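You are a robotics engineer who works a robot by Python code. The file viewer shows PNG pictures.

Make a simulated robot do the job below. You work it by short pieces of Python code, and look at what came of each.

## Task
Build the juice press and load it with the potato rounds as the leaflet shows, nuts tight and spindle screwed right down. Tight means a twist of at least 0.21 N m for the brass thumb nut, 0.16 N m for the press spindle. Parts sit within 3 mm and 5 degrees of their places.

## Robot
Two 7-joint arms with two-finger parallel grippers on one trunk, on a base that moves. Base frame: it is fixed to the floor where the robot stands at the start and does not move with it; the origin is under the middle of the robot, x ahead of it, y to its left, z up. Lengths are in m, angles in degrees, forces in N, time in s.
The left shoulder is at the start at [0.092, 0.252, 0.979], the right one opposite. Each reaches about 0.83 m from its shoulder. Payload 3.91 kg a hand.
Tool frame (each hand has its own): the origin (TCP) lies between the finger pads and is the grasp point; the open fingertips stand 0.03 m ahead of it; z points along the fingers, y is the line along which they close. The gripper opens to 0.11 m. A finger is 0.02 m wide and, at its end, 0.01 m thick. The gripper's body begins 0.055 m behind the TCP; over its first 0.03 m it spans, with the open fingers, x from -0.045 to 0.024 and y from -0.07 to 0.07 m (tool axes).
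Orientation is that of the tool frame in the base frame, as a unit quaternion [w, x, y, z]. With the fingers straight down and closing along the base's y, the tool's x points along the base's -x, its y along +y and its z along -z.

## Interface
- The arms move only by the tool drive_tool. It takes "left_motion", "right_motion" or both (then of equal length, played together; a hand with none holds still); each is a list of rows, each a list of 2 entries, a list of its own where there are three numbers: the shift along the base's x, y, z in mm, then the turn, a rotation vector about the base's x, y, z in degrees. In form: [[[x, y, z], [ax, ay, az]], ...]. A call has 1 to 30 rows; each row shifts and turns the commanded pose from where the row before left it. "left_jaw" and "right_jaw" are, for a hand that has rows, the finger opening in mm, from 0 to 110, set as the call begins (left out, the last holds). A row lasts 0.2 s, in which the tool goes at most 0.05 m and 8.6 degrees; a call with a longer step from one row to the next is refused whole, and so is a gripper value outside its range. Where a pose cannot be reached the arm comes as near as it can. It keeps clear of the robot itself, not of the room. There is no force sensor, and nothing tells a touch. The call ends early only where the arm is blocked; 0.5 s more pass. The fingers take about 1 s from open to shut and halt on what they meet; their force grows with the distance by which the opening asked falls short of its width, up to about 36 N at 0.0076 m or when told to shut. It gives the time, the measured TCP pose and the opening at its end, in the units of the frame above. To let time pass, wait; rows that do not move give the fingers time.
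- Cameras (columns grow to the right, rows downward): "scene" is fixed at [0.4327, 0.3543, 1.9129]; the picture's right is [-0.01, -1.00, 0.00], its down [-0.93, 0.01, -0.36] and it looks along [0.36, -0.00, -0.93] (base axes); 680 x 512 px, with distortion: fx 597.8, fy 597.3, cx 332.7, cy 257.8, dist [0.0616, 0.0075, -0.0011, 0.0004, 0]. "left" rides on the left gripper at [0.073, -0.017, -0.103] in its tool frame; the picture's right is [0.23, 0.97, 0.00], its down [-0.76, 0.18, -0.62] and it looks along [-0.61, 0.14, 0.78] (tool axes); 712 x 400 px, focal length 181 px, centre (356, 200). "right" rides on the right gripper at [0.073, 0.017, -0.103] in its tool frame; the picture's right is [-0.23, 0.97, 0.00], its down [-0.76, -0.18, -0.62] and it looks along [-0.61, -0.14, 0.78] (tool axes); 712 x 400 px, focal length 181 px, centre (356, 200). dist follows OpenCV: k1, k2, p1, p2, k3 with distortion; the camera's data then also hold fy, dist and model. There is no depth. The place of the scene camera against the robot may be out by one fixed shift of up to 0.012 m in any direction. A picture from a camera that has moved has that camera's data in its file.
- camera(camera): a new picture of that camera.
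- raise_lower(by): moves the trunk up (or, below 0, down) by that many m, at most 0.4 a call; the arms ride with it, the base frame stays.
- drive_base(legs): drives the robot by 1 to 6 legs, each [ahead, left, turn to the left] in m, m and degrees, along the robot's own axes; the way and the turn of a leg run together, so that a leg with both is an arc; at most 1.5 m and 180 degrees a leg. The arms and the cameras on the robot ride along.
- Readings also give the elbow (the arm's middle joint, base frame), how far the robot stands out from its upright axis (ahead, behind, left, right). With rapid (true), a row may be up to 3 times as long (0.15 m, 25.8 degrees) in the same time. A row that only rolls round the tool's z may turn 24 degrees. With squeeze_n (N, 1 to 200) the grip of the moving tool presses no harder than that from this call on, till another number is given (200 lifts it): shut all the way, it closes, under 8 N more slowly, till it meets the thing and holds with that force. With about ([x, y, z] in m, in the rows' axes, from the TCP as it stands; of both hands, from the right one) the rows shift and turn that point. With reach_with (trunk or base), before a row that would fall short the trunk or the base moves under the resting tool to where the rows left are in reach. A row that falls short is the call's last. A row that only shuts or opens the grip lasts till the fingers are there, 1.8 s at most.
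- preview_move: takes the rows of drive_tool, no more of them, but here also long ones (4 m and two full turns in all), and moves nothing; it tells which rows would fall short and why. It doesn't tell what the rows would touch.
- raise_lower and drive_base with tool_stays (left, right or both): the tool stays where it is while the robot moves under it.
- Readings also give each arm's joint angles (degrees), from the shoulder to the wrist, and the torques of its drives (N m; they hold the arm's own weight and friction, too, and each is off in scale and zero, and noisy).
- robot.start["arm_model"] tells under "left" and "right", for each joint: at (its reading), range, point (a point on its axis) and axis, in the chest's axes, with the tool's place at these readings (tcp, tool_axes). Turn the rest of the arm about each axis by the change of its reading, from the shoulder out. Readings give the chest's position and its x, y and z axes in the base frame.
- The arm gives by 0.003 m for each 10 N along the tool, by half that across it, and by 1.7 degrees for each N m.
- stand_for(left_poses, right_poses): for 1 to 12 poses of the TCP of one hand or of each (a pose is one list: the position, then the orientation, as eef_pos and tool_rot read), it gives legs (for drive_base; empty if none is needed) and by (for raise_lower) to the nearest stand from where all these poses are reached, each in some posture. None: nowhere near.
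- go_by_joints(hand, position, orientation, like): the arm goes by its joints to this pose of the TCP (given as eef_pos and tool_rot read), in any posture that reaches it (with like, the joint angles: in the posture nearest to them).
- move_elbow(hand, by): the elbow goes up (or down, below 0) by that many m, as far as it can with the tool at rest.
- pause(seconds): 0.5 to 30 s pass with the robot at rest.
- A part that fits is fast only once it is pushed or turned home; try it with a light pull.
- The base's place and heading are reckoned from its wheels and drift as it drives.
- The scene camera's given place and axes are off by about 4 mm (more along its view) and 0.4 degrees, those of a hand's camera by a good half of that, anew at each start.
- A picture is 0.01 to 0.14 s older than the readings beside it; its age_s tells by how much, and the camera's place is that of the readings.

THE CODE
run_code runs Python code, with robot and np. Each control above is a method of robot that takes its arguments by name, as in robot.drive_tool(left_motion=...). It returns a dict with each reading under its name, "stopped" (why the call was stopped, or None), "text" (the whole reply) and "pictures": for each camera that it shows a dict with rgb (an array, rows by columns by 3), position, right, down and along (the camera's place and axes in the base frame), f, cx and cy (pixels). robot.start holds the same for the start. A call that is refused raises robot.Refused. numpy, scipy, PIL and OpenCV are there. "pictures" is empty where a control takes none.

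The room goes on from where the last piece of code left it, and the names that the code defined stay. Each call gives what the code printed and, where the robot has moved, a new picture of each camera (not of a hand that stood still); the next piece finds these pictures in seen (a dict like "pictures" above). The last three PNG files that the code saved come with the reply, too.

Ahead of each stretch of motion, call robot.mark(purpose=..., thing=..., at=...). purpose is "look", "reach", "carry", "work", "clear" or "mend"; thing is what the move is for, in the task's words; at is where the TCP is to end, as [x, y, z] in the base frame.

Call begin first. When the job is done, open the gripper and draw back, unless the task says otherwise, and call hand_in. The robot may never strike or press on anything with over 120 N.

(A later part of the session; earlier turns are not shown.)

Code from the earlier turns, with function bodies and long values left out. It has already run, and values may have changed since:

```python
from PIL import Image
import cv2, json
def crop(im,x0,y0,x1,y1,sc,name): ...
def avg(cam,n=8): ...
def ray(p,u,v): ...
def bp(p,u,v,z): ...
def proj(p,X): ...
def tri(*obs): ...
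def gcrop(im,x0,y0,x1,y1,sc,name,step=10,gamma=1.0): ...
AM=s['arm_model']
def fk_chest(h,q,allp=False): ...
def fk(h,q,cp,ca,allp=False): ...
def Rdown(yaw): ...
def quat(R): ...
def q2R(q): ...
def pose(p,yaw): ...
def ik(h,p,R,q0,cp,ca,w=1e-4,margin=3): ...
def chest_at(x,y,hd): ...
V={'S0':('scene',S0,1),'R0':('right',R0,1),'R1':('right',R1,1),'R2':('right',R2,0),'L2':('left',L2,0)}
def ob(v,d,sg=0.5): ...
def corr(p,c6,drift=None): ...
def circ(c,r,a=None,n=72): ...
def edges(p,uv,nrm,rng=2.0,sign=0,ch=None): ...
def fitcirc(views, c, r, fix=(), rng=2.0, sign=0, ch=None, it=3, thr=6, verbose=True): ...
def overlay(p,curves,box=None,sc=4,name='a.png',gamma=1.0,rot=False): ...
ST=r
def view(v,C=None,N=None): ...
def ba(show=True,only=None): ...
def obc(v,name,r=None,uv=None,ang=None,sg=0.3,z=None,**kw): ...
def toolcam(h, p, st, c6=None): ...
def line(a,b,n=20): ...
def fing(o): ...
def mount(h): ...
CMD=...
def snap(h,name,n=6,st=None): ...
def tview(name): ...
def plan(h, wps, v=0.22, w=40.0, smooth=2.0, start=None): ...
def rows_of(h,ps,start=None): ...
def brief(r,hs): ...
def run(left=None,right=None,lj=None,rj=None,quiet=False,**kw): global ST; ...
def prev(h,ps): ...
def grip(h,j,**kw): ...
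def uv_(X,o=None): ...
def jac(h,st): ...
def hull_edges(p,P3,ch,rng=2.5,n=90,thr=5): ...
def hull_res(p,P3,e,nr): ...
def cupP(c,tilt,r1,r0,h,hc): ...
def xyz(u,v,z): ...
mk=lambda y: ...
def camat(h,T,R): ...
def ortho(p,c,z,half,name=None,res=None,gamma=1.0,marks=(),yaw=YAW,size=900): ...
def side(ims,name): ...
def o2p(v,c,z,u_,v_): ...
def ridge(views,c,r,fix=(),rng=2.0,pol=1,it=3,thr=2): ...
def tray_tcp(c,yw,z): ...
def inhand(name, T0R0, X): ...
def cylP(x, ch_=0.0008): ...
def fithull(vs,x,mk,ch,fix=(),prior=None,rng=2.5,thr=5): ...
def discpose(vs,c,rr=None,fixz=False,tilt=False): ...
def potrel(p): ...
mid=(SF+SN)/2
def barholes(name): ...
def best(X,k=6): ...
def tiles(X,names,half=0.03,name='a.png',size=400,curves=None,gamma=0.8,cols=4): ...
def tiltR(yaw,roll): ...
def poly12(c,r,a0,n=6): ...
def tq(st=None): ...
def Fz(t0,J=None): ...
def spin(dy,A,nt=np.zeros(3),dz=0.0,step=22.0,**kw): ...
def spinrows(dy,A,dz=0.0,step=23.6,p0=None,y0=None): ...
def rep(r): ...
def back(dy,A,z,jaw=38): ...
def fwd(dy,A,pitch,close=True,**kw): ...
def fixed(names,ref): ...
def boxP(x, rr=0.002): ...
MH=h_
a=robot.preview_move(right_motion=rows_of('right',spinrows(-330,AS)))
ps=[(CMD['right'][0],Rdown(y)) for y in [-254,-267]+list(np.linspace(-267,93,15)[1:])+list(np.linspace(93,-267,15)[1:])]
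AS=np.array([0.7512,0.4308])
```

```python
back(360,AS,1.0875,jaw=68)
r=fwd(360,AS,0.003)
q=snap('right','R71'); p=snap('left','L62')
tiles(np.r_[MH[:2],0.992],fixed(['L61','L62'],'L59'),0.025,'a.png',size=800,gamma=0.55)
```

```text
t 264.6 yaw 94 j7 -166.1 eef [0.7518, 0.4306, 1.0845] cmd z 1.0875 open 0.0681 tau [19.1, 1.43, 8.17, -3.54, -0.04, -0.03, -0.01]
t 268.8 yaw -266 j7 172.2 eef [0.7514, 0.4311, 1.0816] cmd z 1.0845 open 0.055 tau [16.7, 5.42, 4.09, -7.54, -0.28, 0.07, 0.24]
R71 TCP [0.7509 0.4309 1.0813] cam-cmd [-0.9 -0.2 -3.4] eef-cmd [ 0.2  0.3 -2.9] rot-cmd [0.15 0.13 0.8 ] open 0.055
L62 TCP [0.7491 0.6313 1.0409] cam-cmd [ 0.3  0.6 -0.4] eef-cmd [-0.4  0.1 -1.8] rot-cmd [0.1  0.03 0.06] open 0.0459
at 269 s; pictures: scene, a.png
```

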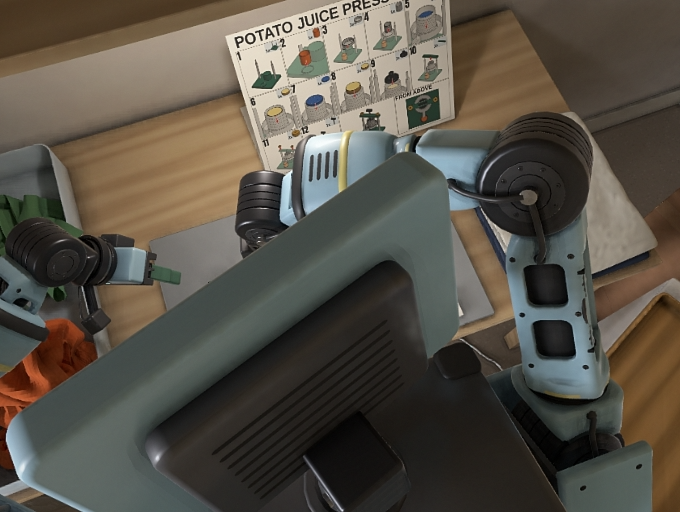

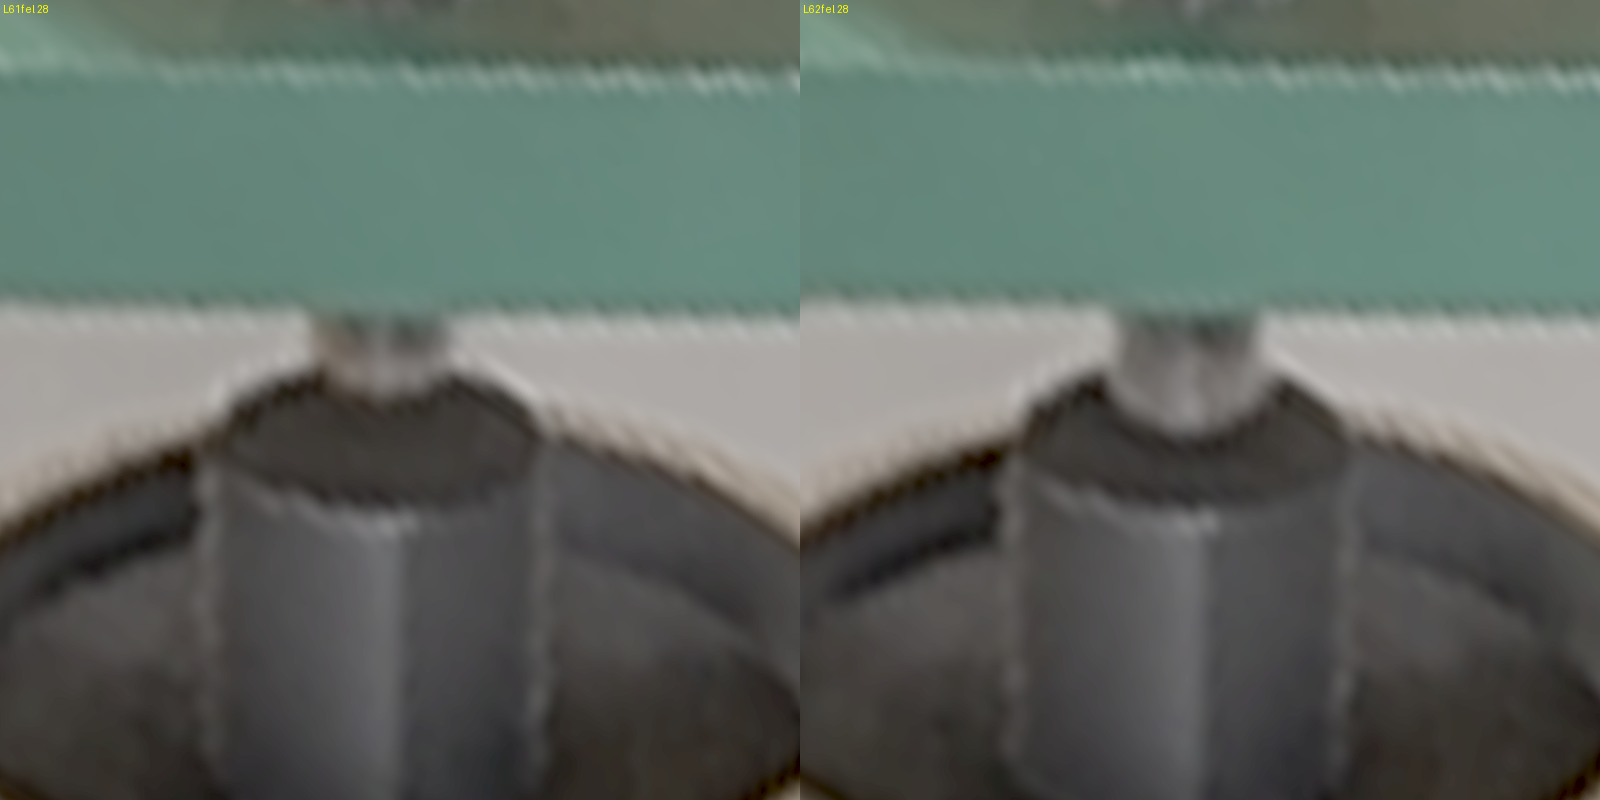

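```python
print({k:v for k,v in ST.items() if 'allow' in k or k=='right_joint angles'}, AM['right']['range'][6])
x=fitcirc([view('L62')],[mid[0],mid[1],0.9895],0.011,fix='z',rng=3,thr=3)
tiles(np.r_[MH[:2],1.03],fixed(['L61','L62'],'L59'),0.06,'a.png',size=800,gamma=0.7)
```

```text
{'right_joint angles': [160.7, 4.1, -127.4, 103.4, -41.2, 58.1, 172.2], "right joints allow a turn about the tool's z of": [10.0, -360.0]} [-172.0, 172.0]
[0.7518 0.4315 0.9895 0.0102] n 65 med res 0.11
at 269 s; pictures: a.png
```

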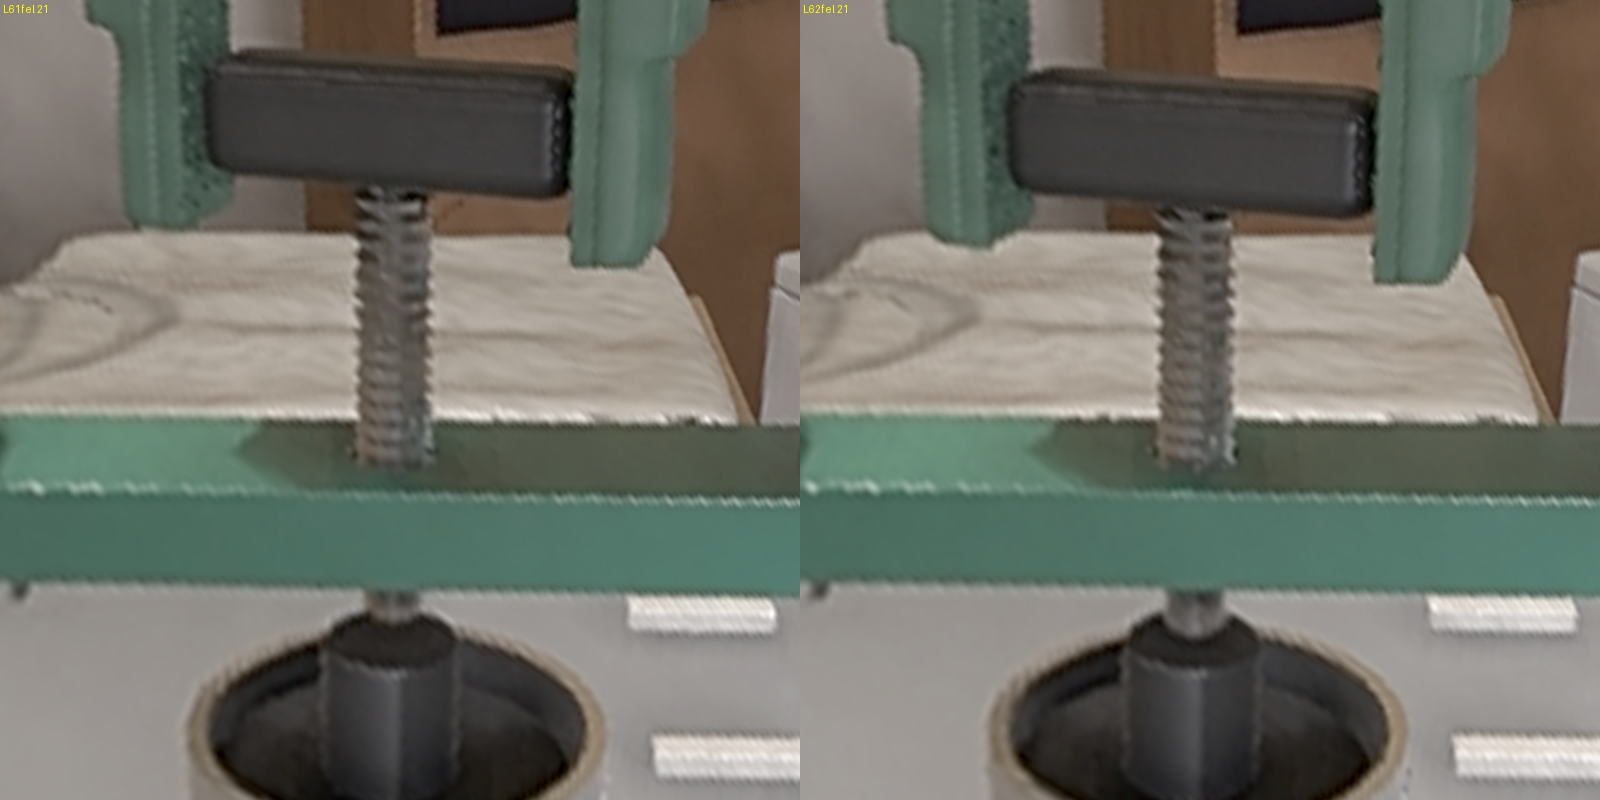

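```python
r=back(180,AS,1.0850,jaw=68)
r=fwd(4,AS,0.003); tot=4
for k in range(16):
    t7=r['right_joint torques'][6]
    if t7>0.38: break
    dy=20 if t7<0.13 else (8 if t7<0.26 else 5)
    if tot+dy>176: break
    r=fwd(dy,AS,0.003,close=False); tot+=dy
print(tot)
q=snap('right','R72'); p=snap('left','L63')
tiles(np.r_[MH[:2],0.992],fixed(['L62','L63'],'L59'),0.025,'a.png',size=800,gamma=0.55)
```

```text
t 271.7 yaw -86 j7 10.2 eef [0.7516, 0.4311, 1.0821] cmd z 1.0850 open 0.068 tau [19.56, 2.37, 7.66, -4.71, -0.13, -0.1, -0.01]
t 272.7 yaw -90 j7 13.6 eef [0.7507, 0.4315, 1.0826] cmd z 1.0850 open 0.0551 tau [19.42, 1.69, 7.23, -4.7, 0.01, -0.08, 0.33]
t 273.2 yaw -95 j7 17.2 eef [0.7508, 0.4313, 1.0826] cmd z 1.0849 open 0.0553 tau [19.36, 3.33, 7.0, -6.03, -0.11, -0.12, 1.07]
9
R72 TCP [0.7508 0.4307 1.0809] cam-cmd [-0.5 -0.8 -5.7] eef-cmd [-0.4  0.5 -2.3] rot-cmd [-0.09  0.09  2.06] open 0.0553
L63 TCP [0.749  0.6311 1.0413] cam-cmd [ 0.2  0.3 -0.1] eef-cmd [-0.6  0.  -1.4] rot-cmd [ 0.1  -0.04  0.03] open 0.0459
at 273 s; pictures: scene, right, a.png
```

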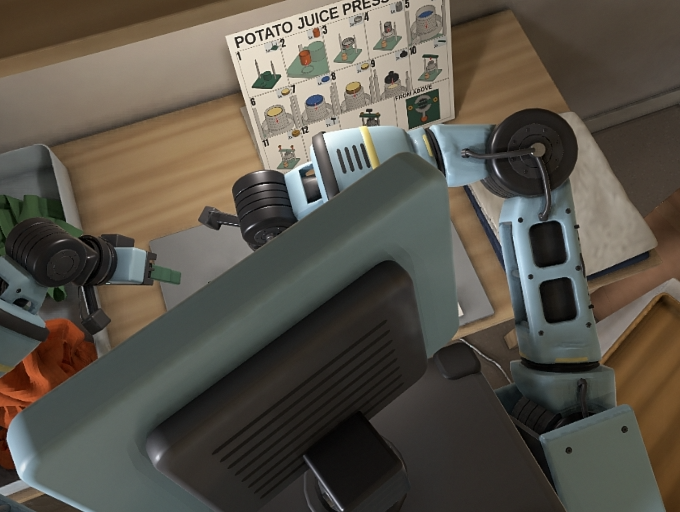

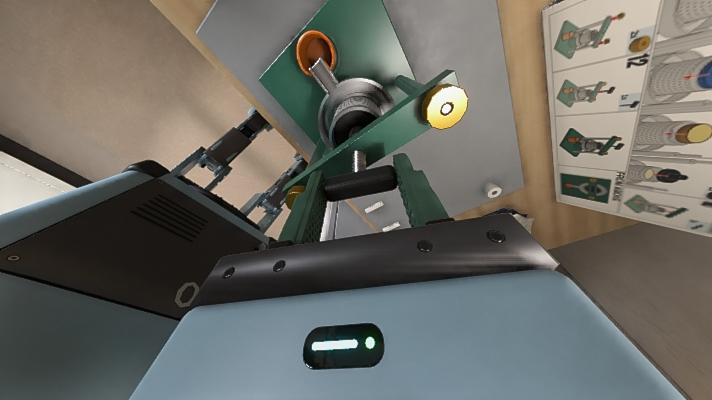

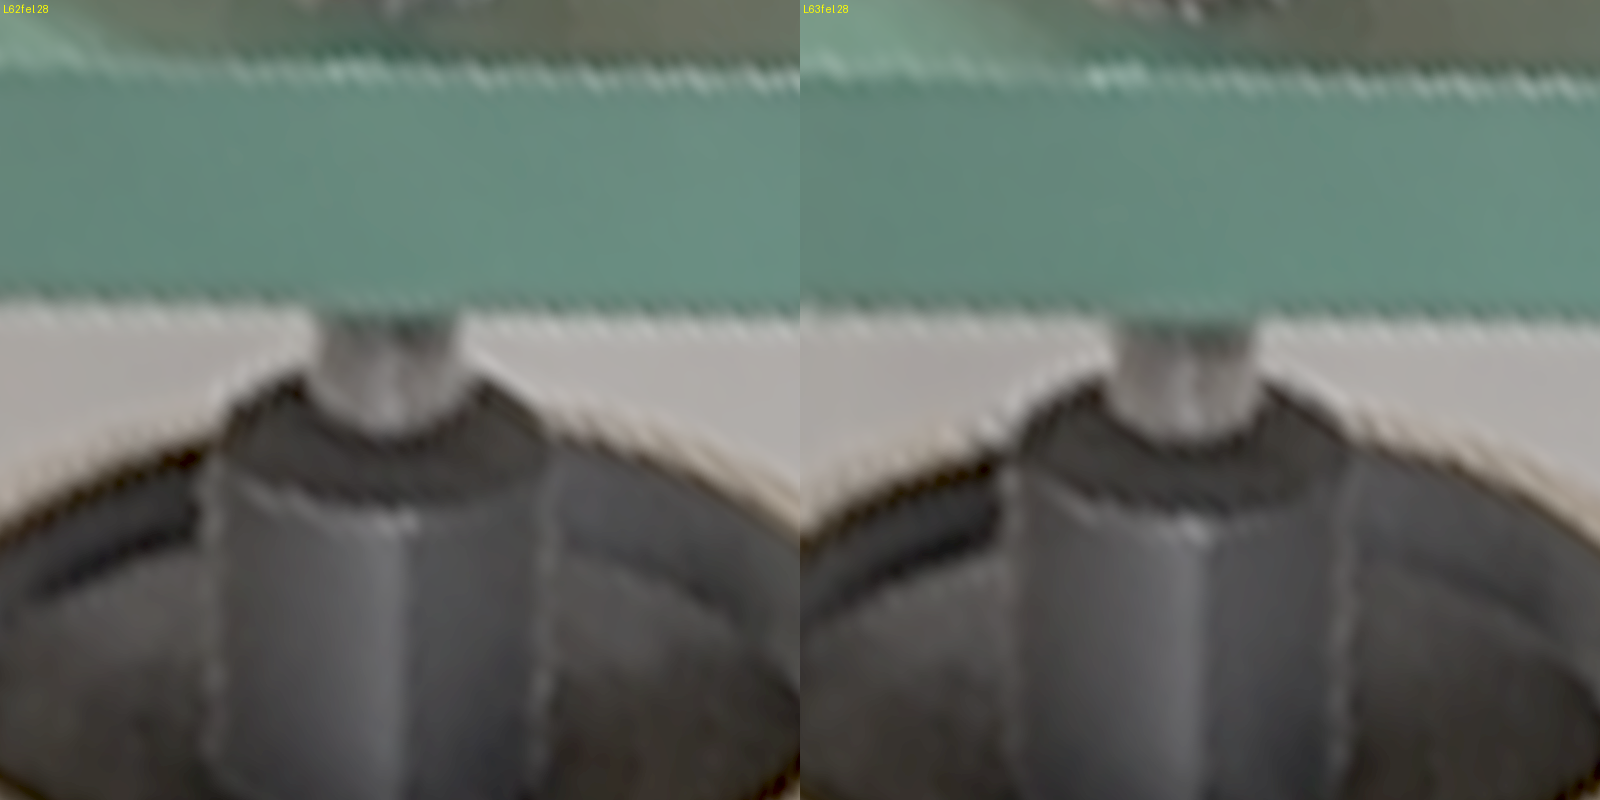

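```python
c=CMD['right'][0].copy(); end=xyz(0.02,-0.19,1.15)
robot.mark(purpose='clear',thing='press spindle',at=[float(x) for x in end])
grip('right',72,quiet=True)
psr=plan('right',[(c+[0,0,0.05],None,0.12),(end,-140)],v=0.22,w=42)
r=run(right=psr)
q=snap('right','R73'); p=snap('left','L64')
tiles(xyz(0,0.01,0.96),['L64','R73'],0.15,'a.png',size=800,gamma=0.75)
Image.fromarray(q['rgb']).resize((1424,800),Image.LANCZOS).save('b.png')
```

```text
t 276.6 stopped None
  right [0.8322, 0.2585, 1.1467] open 0.0721 q [147.2, 43.7, -105.0, 110.6, -63.5, 90.5, 43.0] tau [17.01, -2.01, 7.18, -4.84, -0.21, -0.02, -0.03]
R73 TCP [0.8326 0.2582 1.1469] cam-cmd [-0.7  0.1 -3. ] eef-cmd [-1.4  0.8 -3.3] rot-cmd [0.19 0.04 0.08] open 0.0721
L64 TCP [0.7492 0.6313 1.0411] cam-cmd [ 0.5  0.5 -0.2] eef-cmd [-0.4  0.1 -1.6] rot-cmd [ 0.09 -0.02  0.08] open 0.0459
at 277 s; pictures: scene, right, a.png, b.png
```

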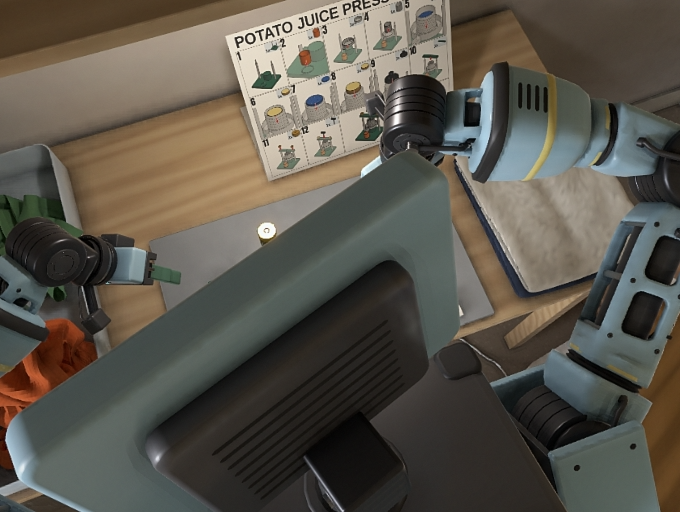

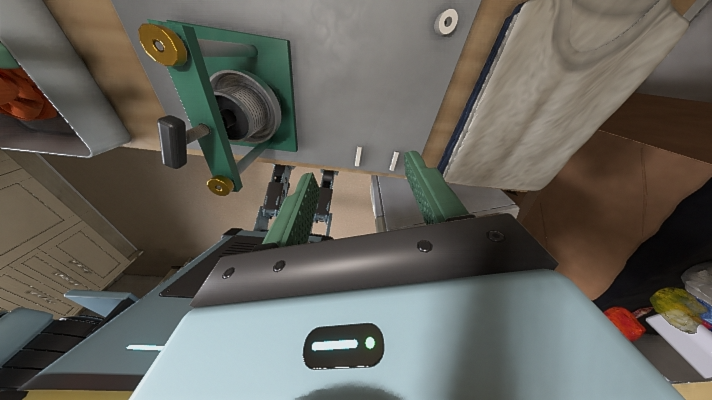

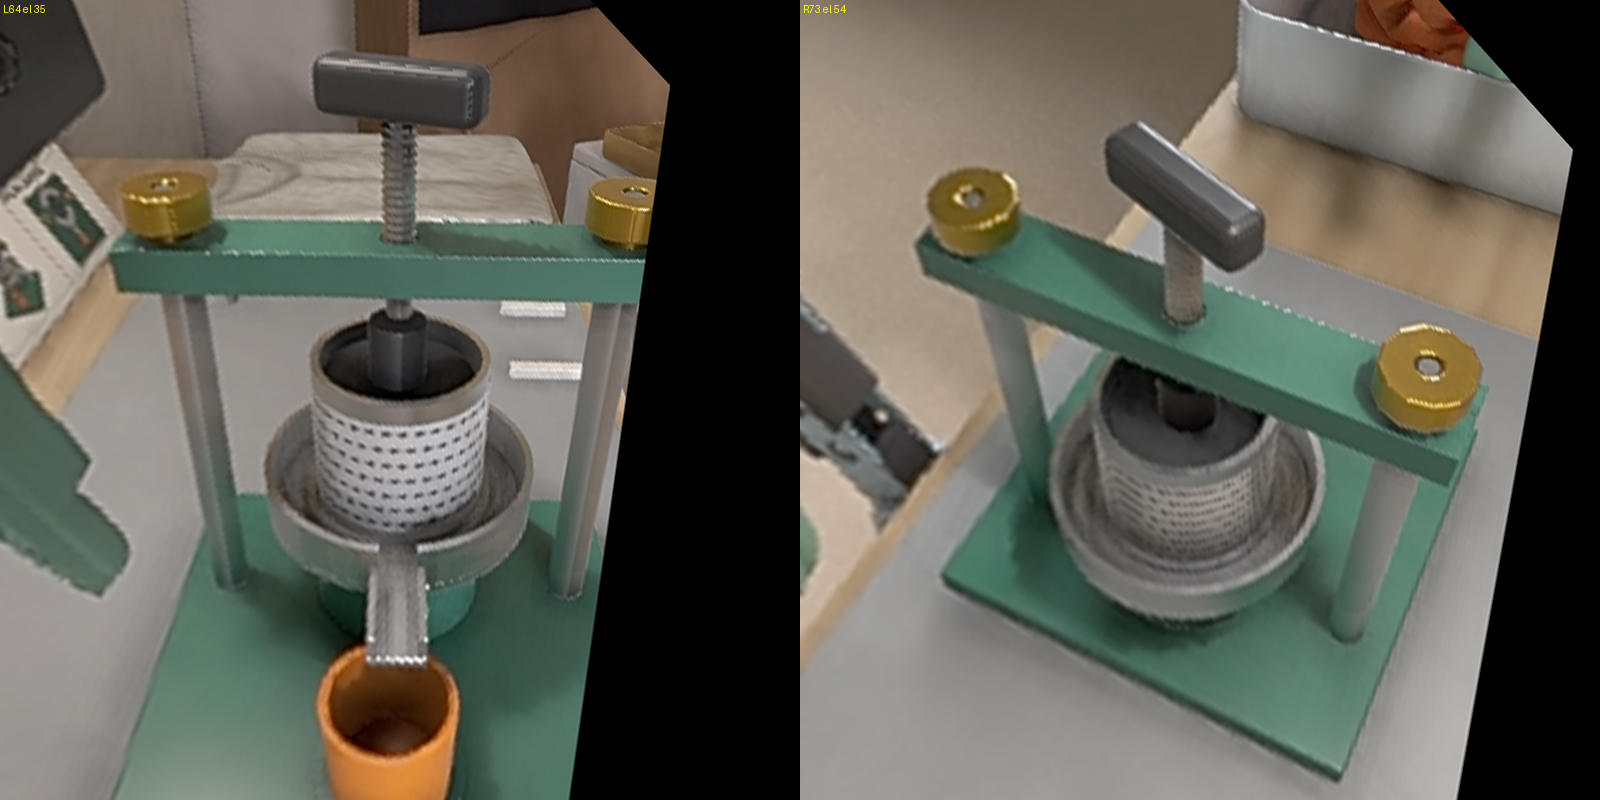

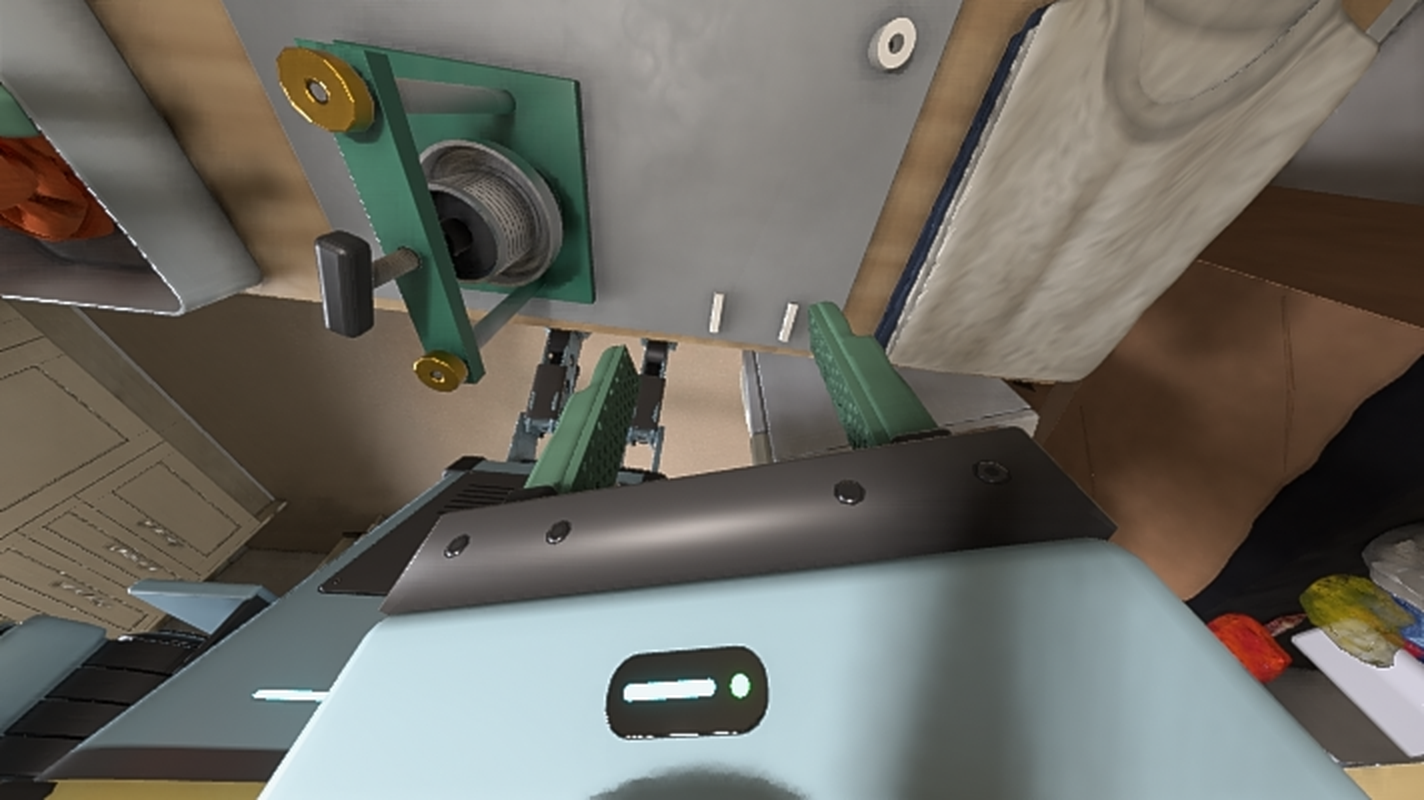

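```python
A=V['L42'][1]['rgb'].astype(np.float32).mean(-1);B=V['L64'][1]['rgb'].astype(np.float32).mean(-1)
for nm,(x0,y0,x1,y1) in dict(cup=(308,42,362,98),spout=(285,60,322,92),basket=(205,55,290,130),base_corner=(355,105,392,145),base_edge=(345,5,385,60),mat_corner=(415,165,450,200),laundry=(500,170,650,235)).items():
    a=A[y0:y1,x0:x1];b=B[y0:y1,x0:x1];M=np.eye(2,3,dtype=np.float32)
    try: cc,M=cv2.findTransformECC(a,b,M,cv2.MOTION_TRANSLATION,(3,100,1e-6),None,1); print(nm,M[:,2].round(2),round(cc,3))
    except Exception as e: print(nm,'no fit')
tiles(np.r_[MH[:2],1.03],fixed(['L63','L64'],'L59'),0.06,'a.png',size=800,gamma=0.7)
tiles(xyz(0,0.04,0.92),fixed(['L42','L64'],'L59'),0.11,'b.png',size=800,gamma=0.7)
print(ST['left_opening'],ST['right_opening'],uv_(ST['left_eef_pos']),uv_(ST['right_eef_pos']))
```

```text
cup [0.06 0.18] 0.99
spout [0.09 0.12] 0.983
basket [0.08 0.19] 0.959
base_corner [0.01 0.16] 0.991
base_edge [-0.02 -0.  ] 0.994
mat_corner [-0.08 -0.27] 0.988
laundry [-0.16  0.18] 0.994
0.0459 0.0721 [0.0647 0.1903 1.0404] [ 0.0189 -0.1887  1.1467]
at 277 s; pictures: a.png, b.png
```

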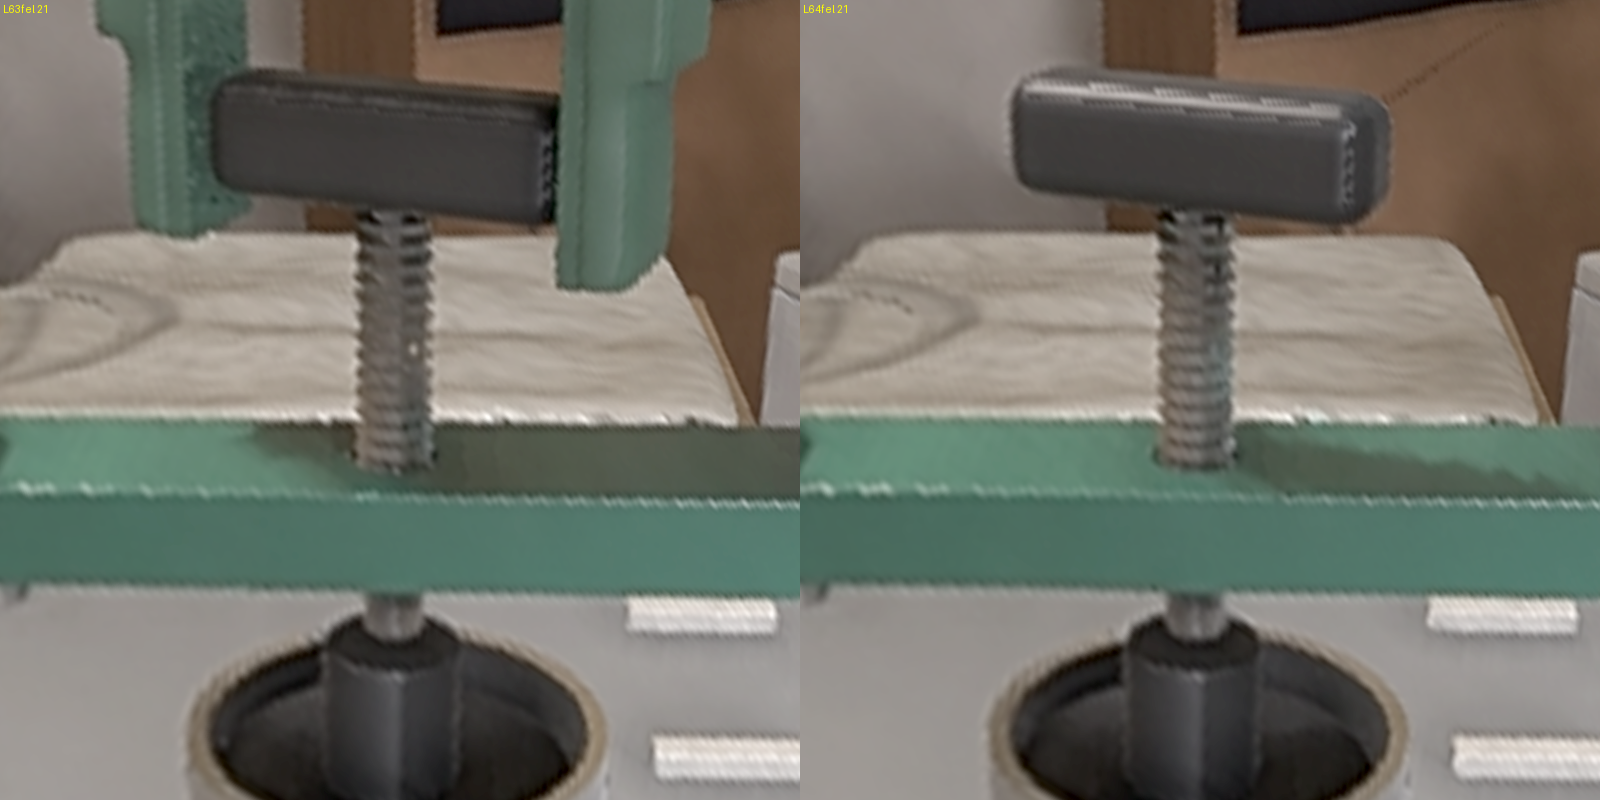

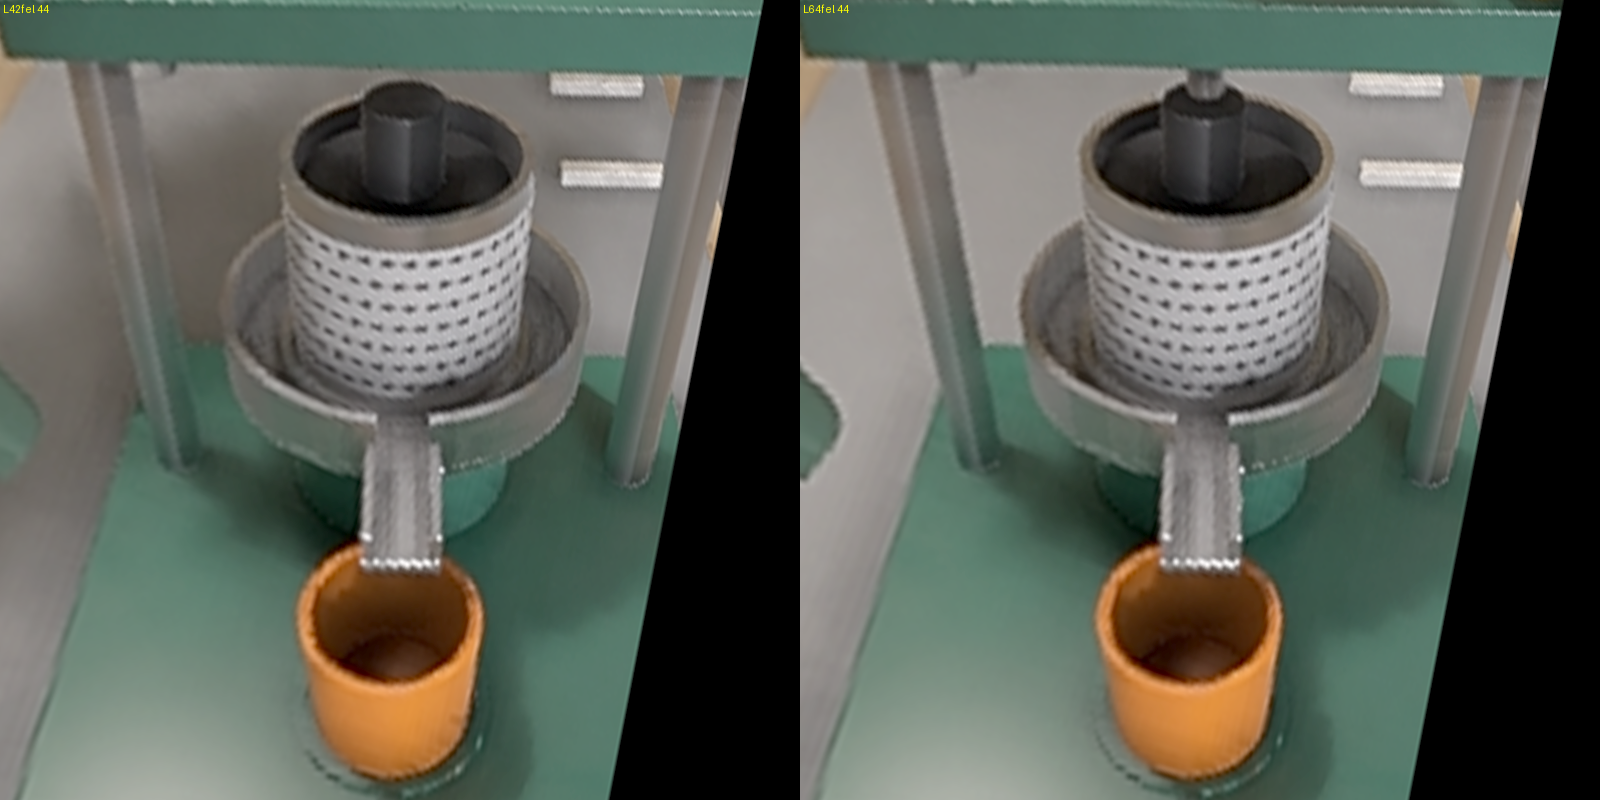

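Request:
hand_in()

```text
Handed in.
```

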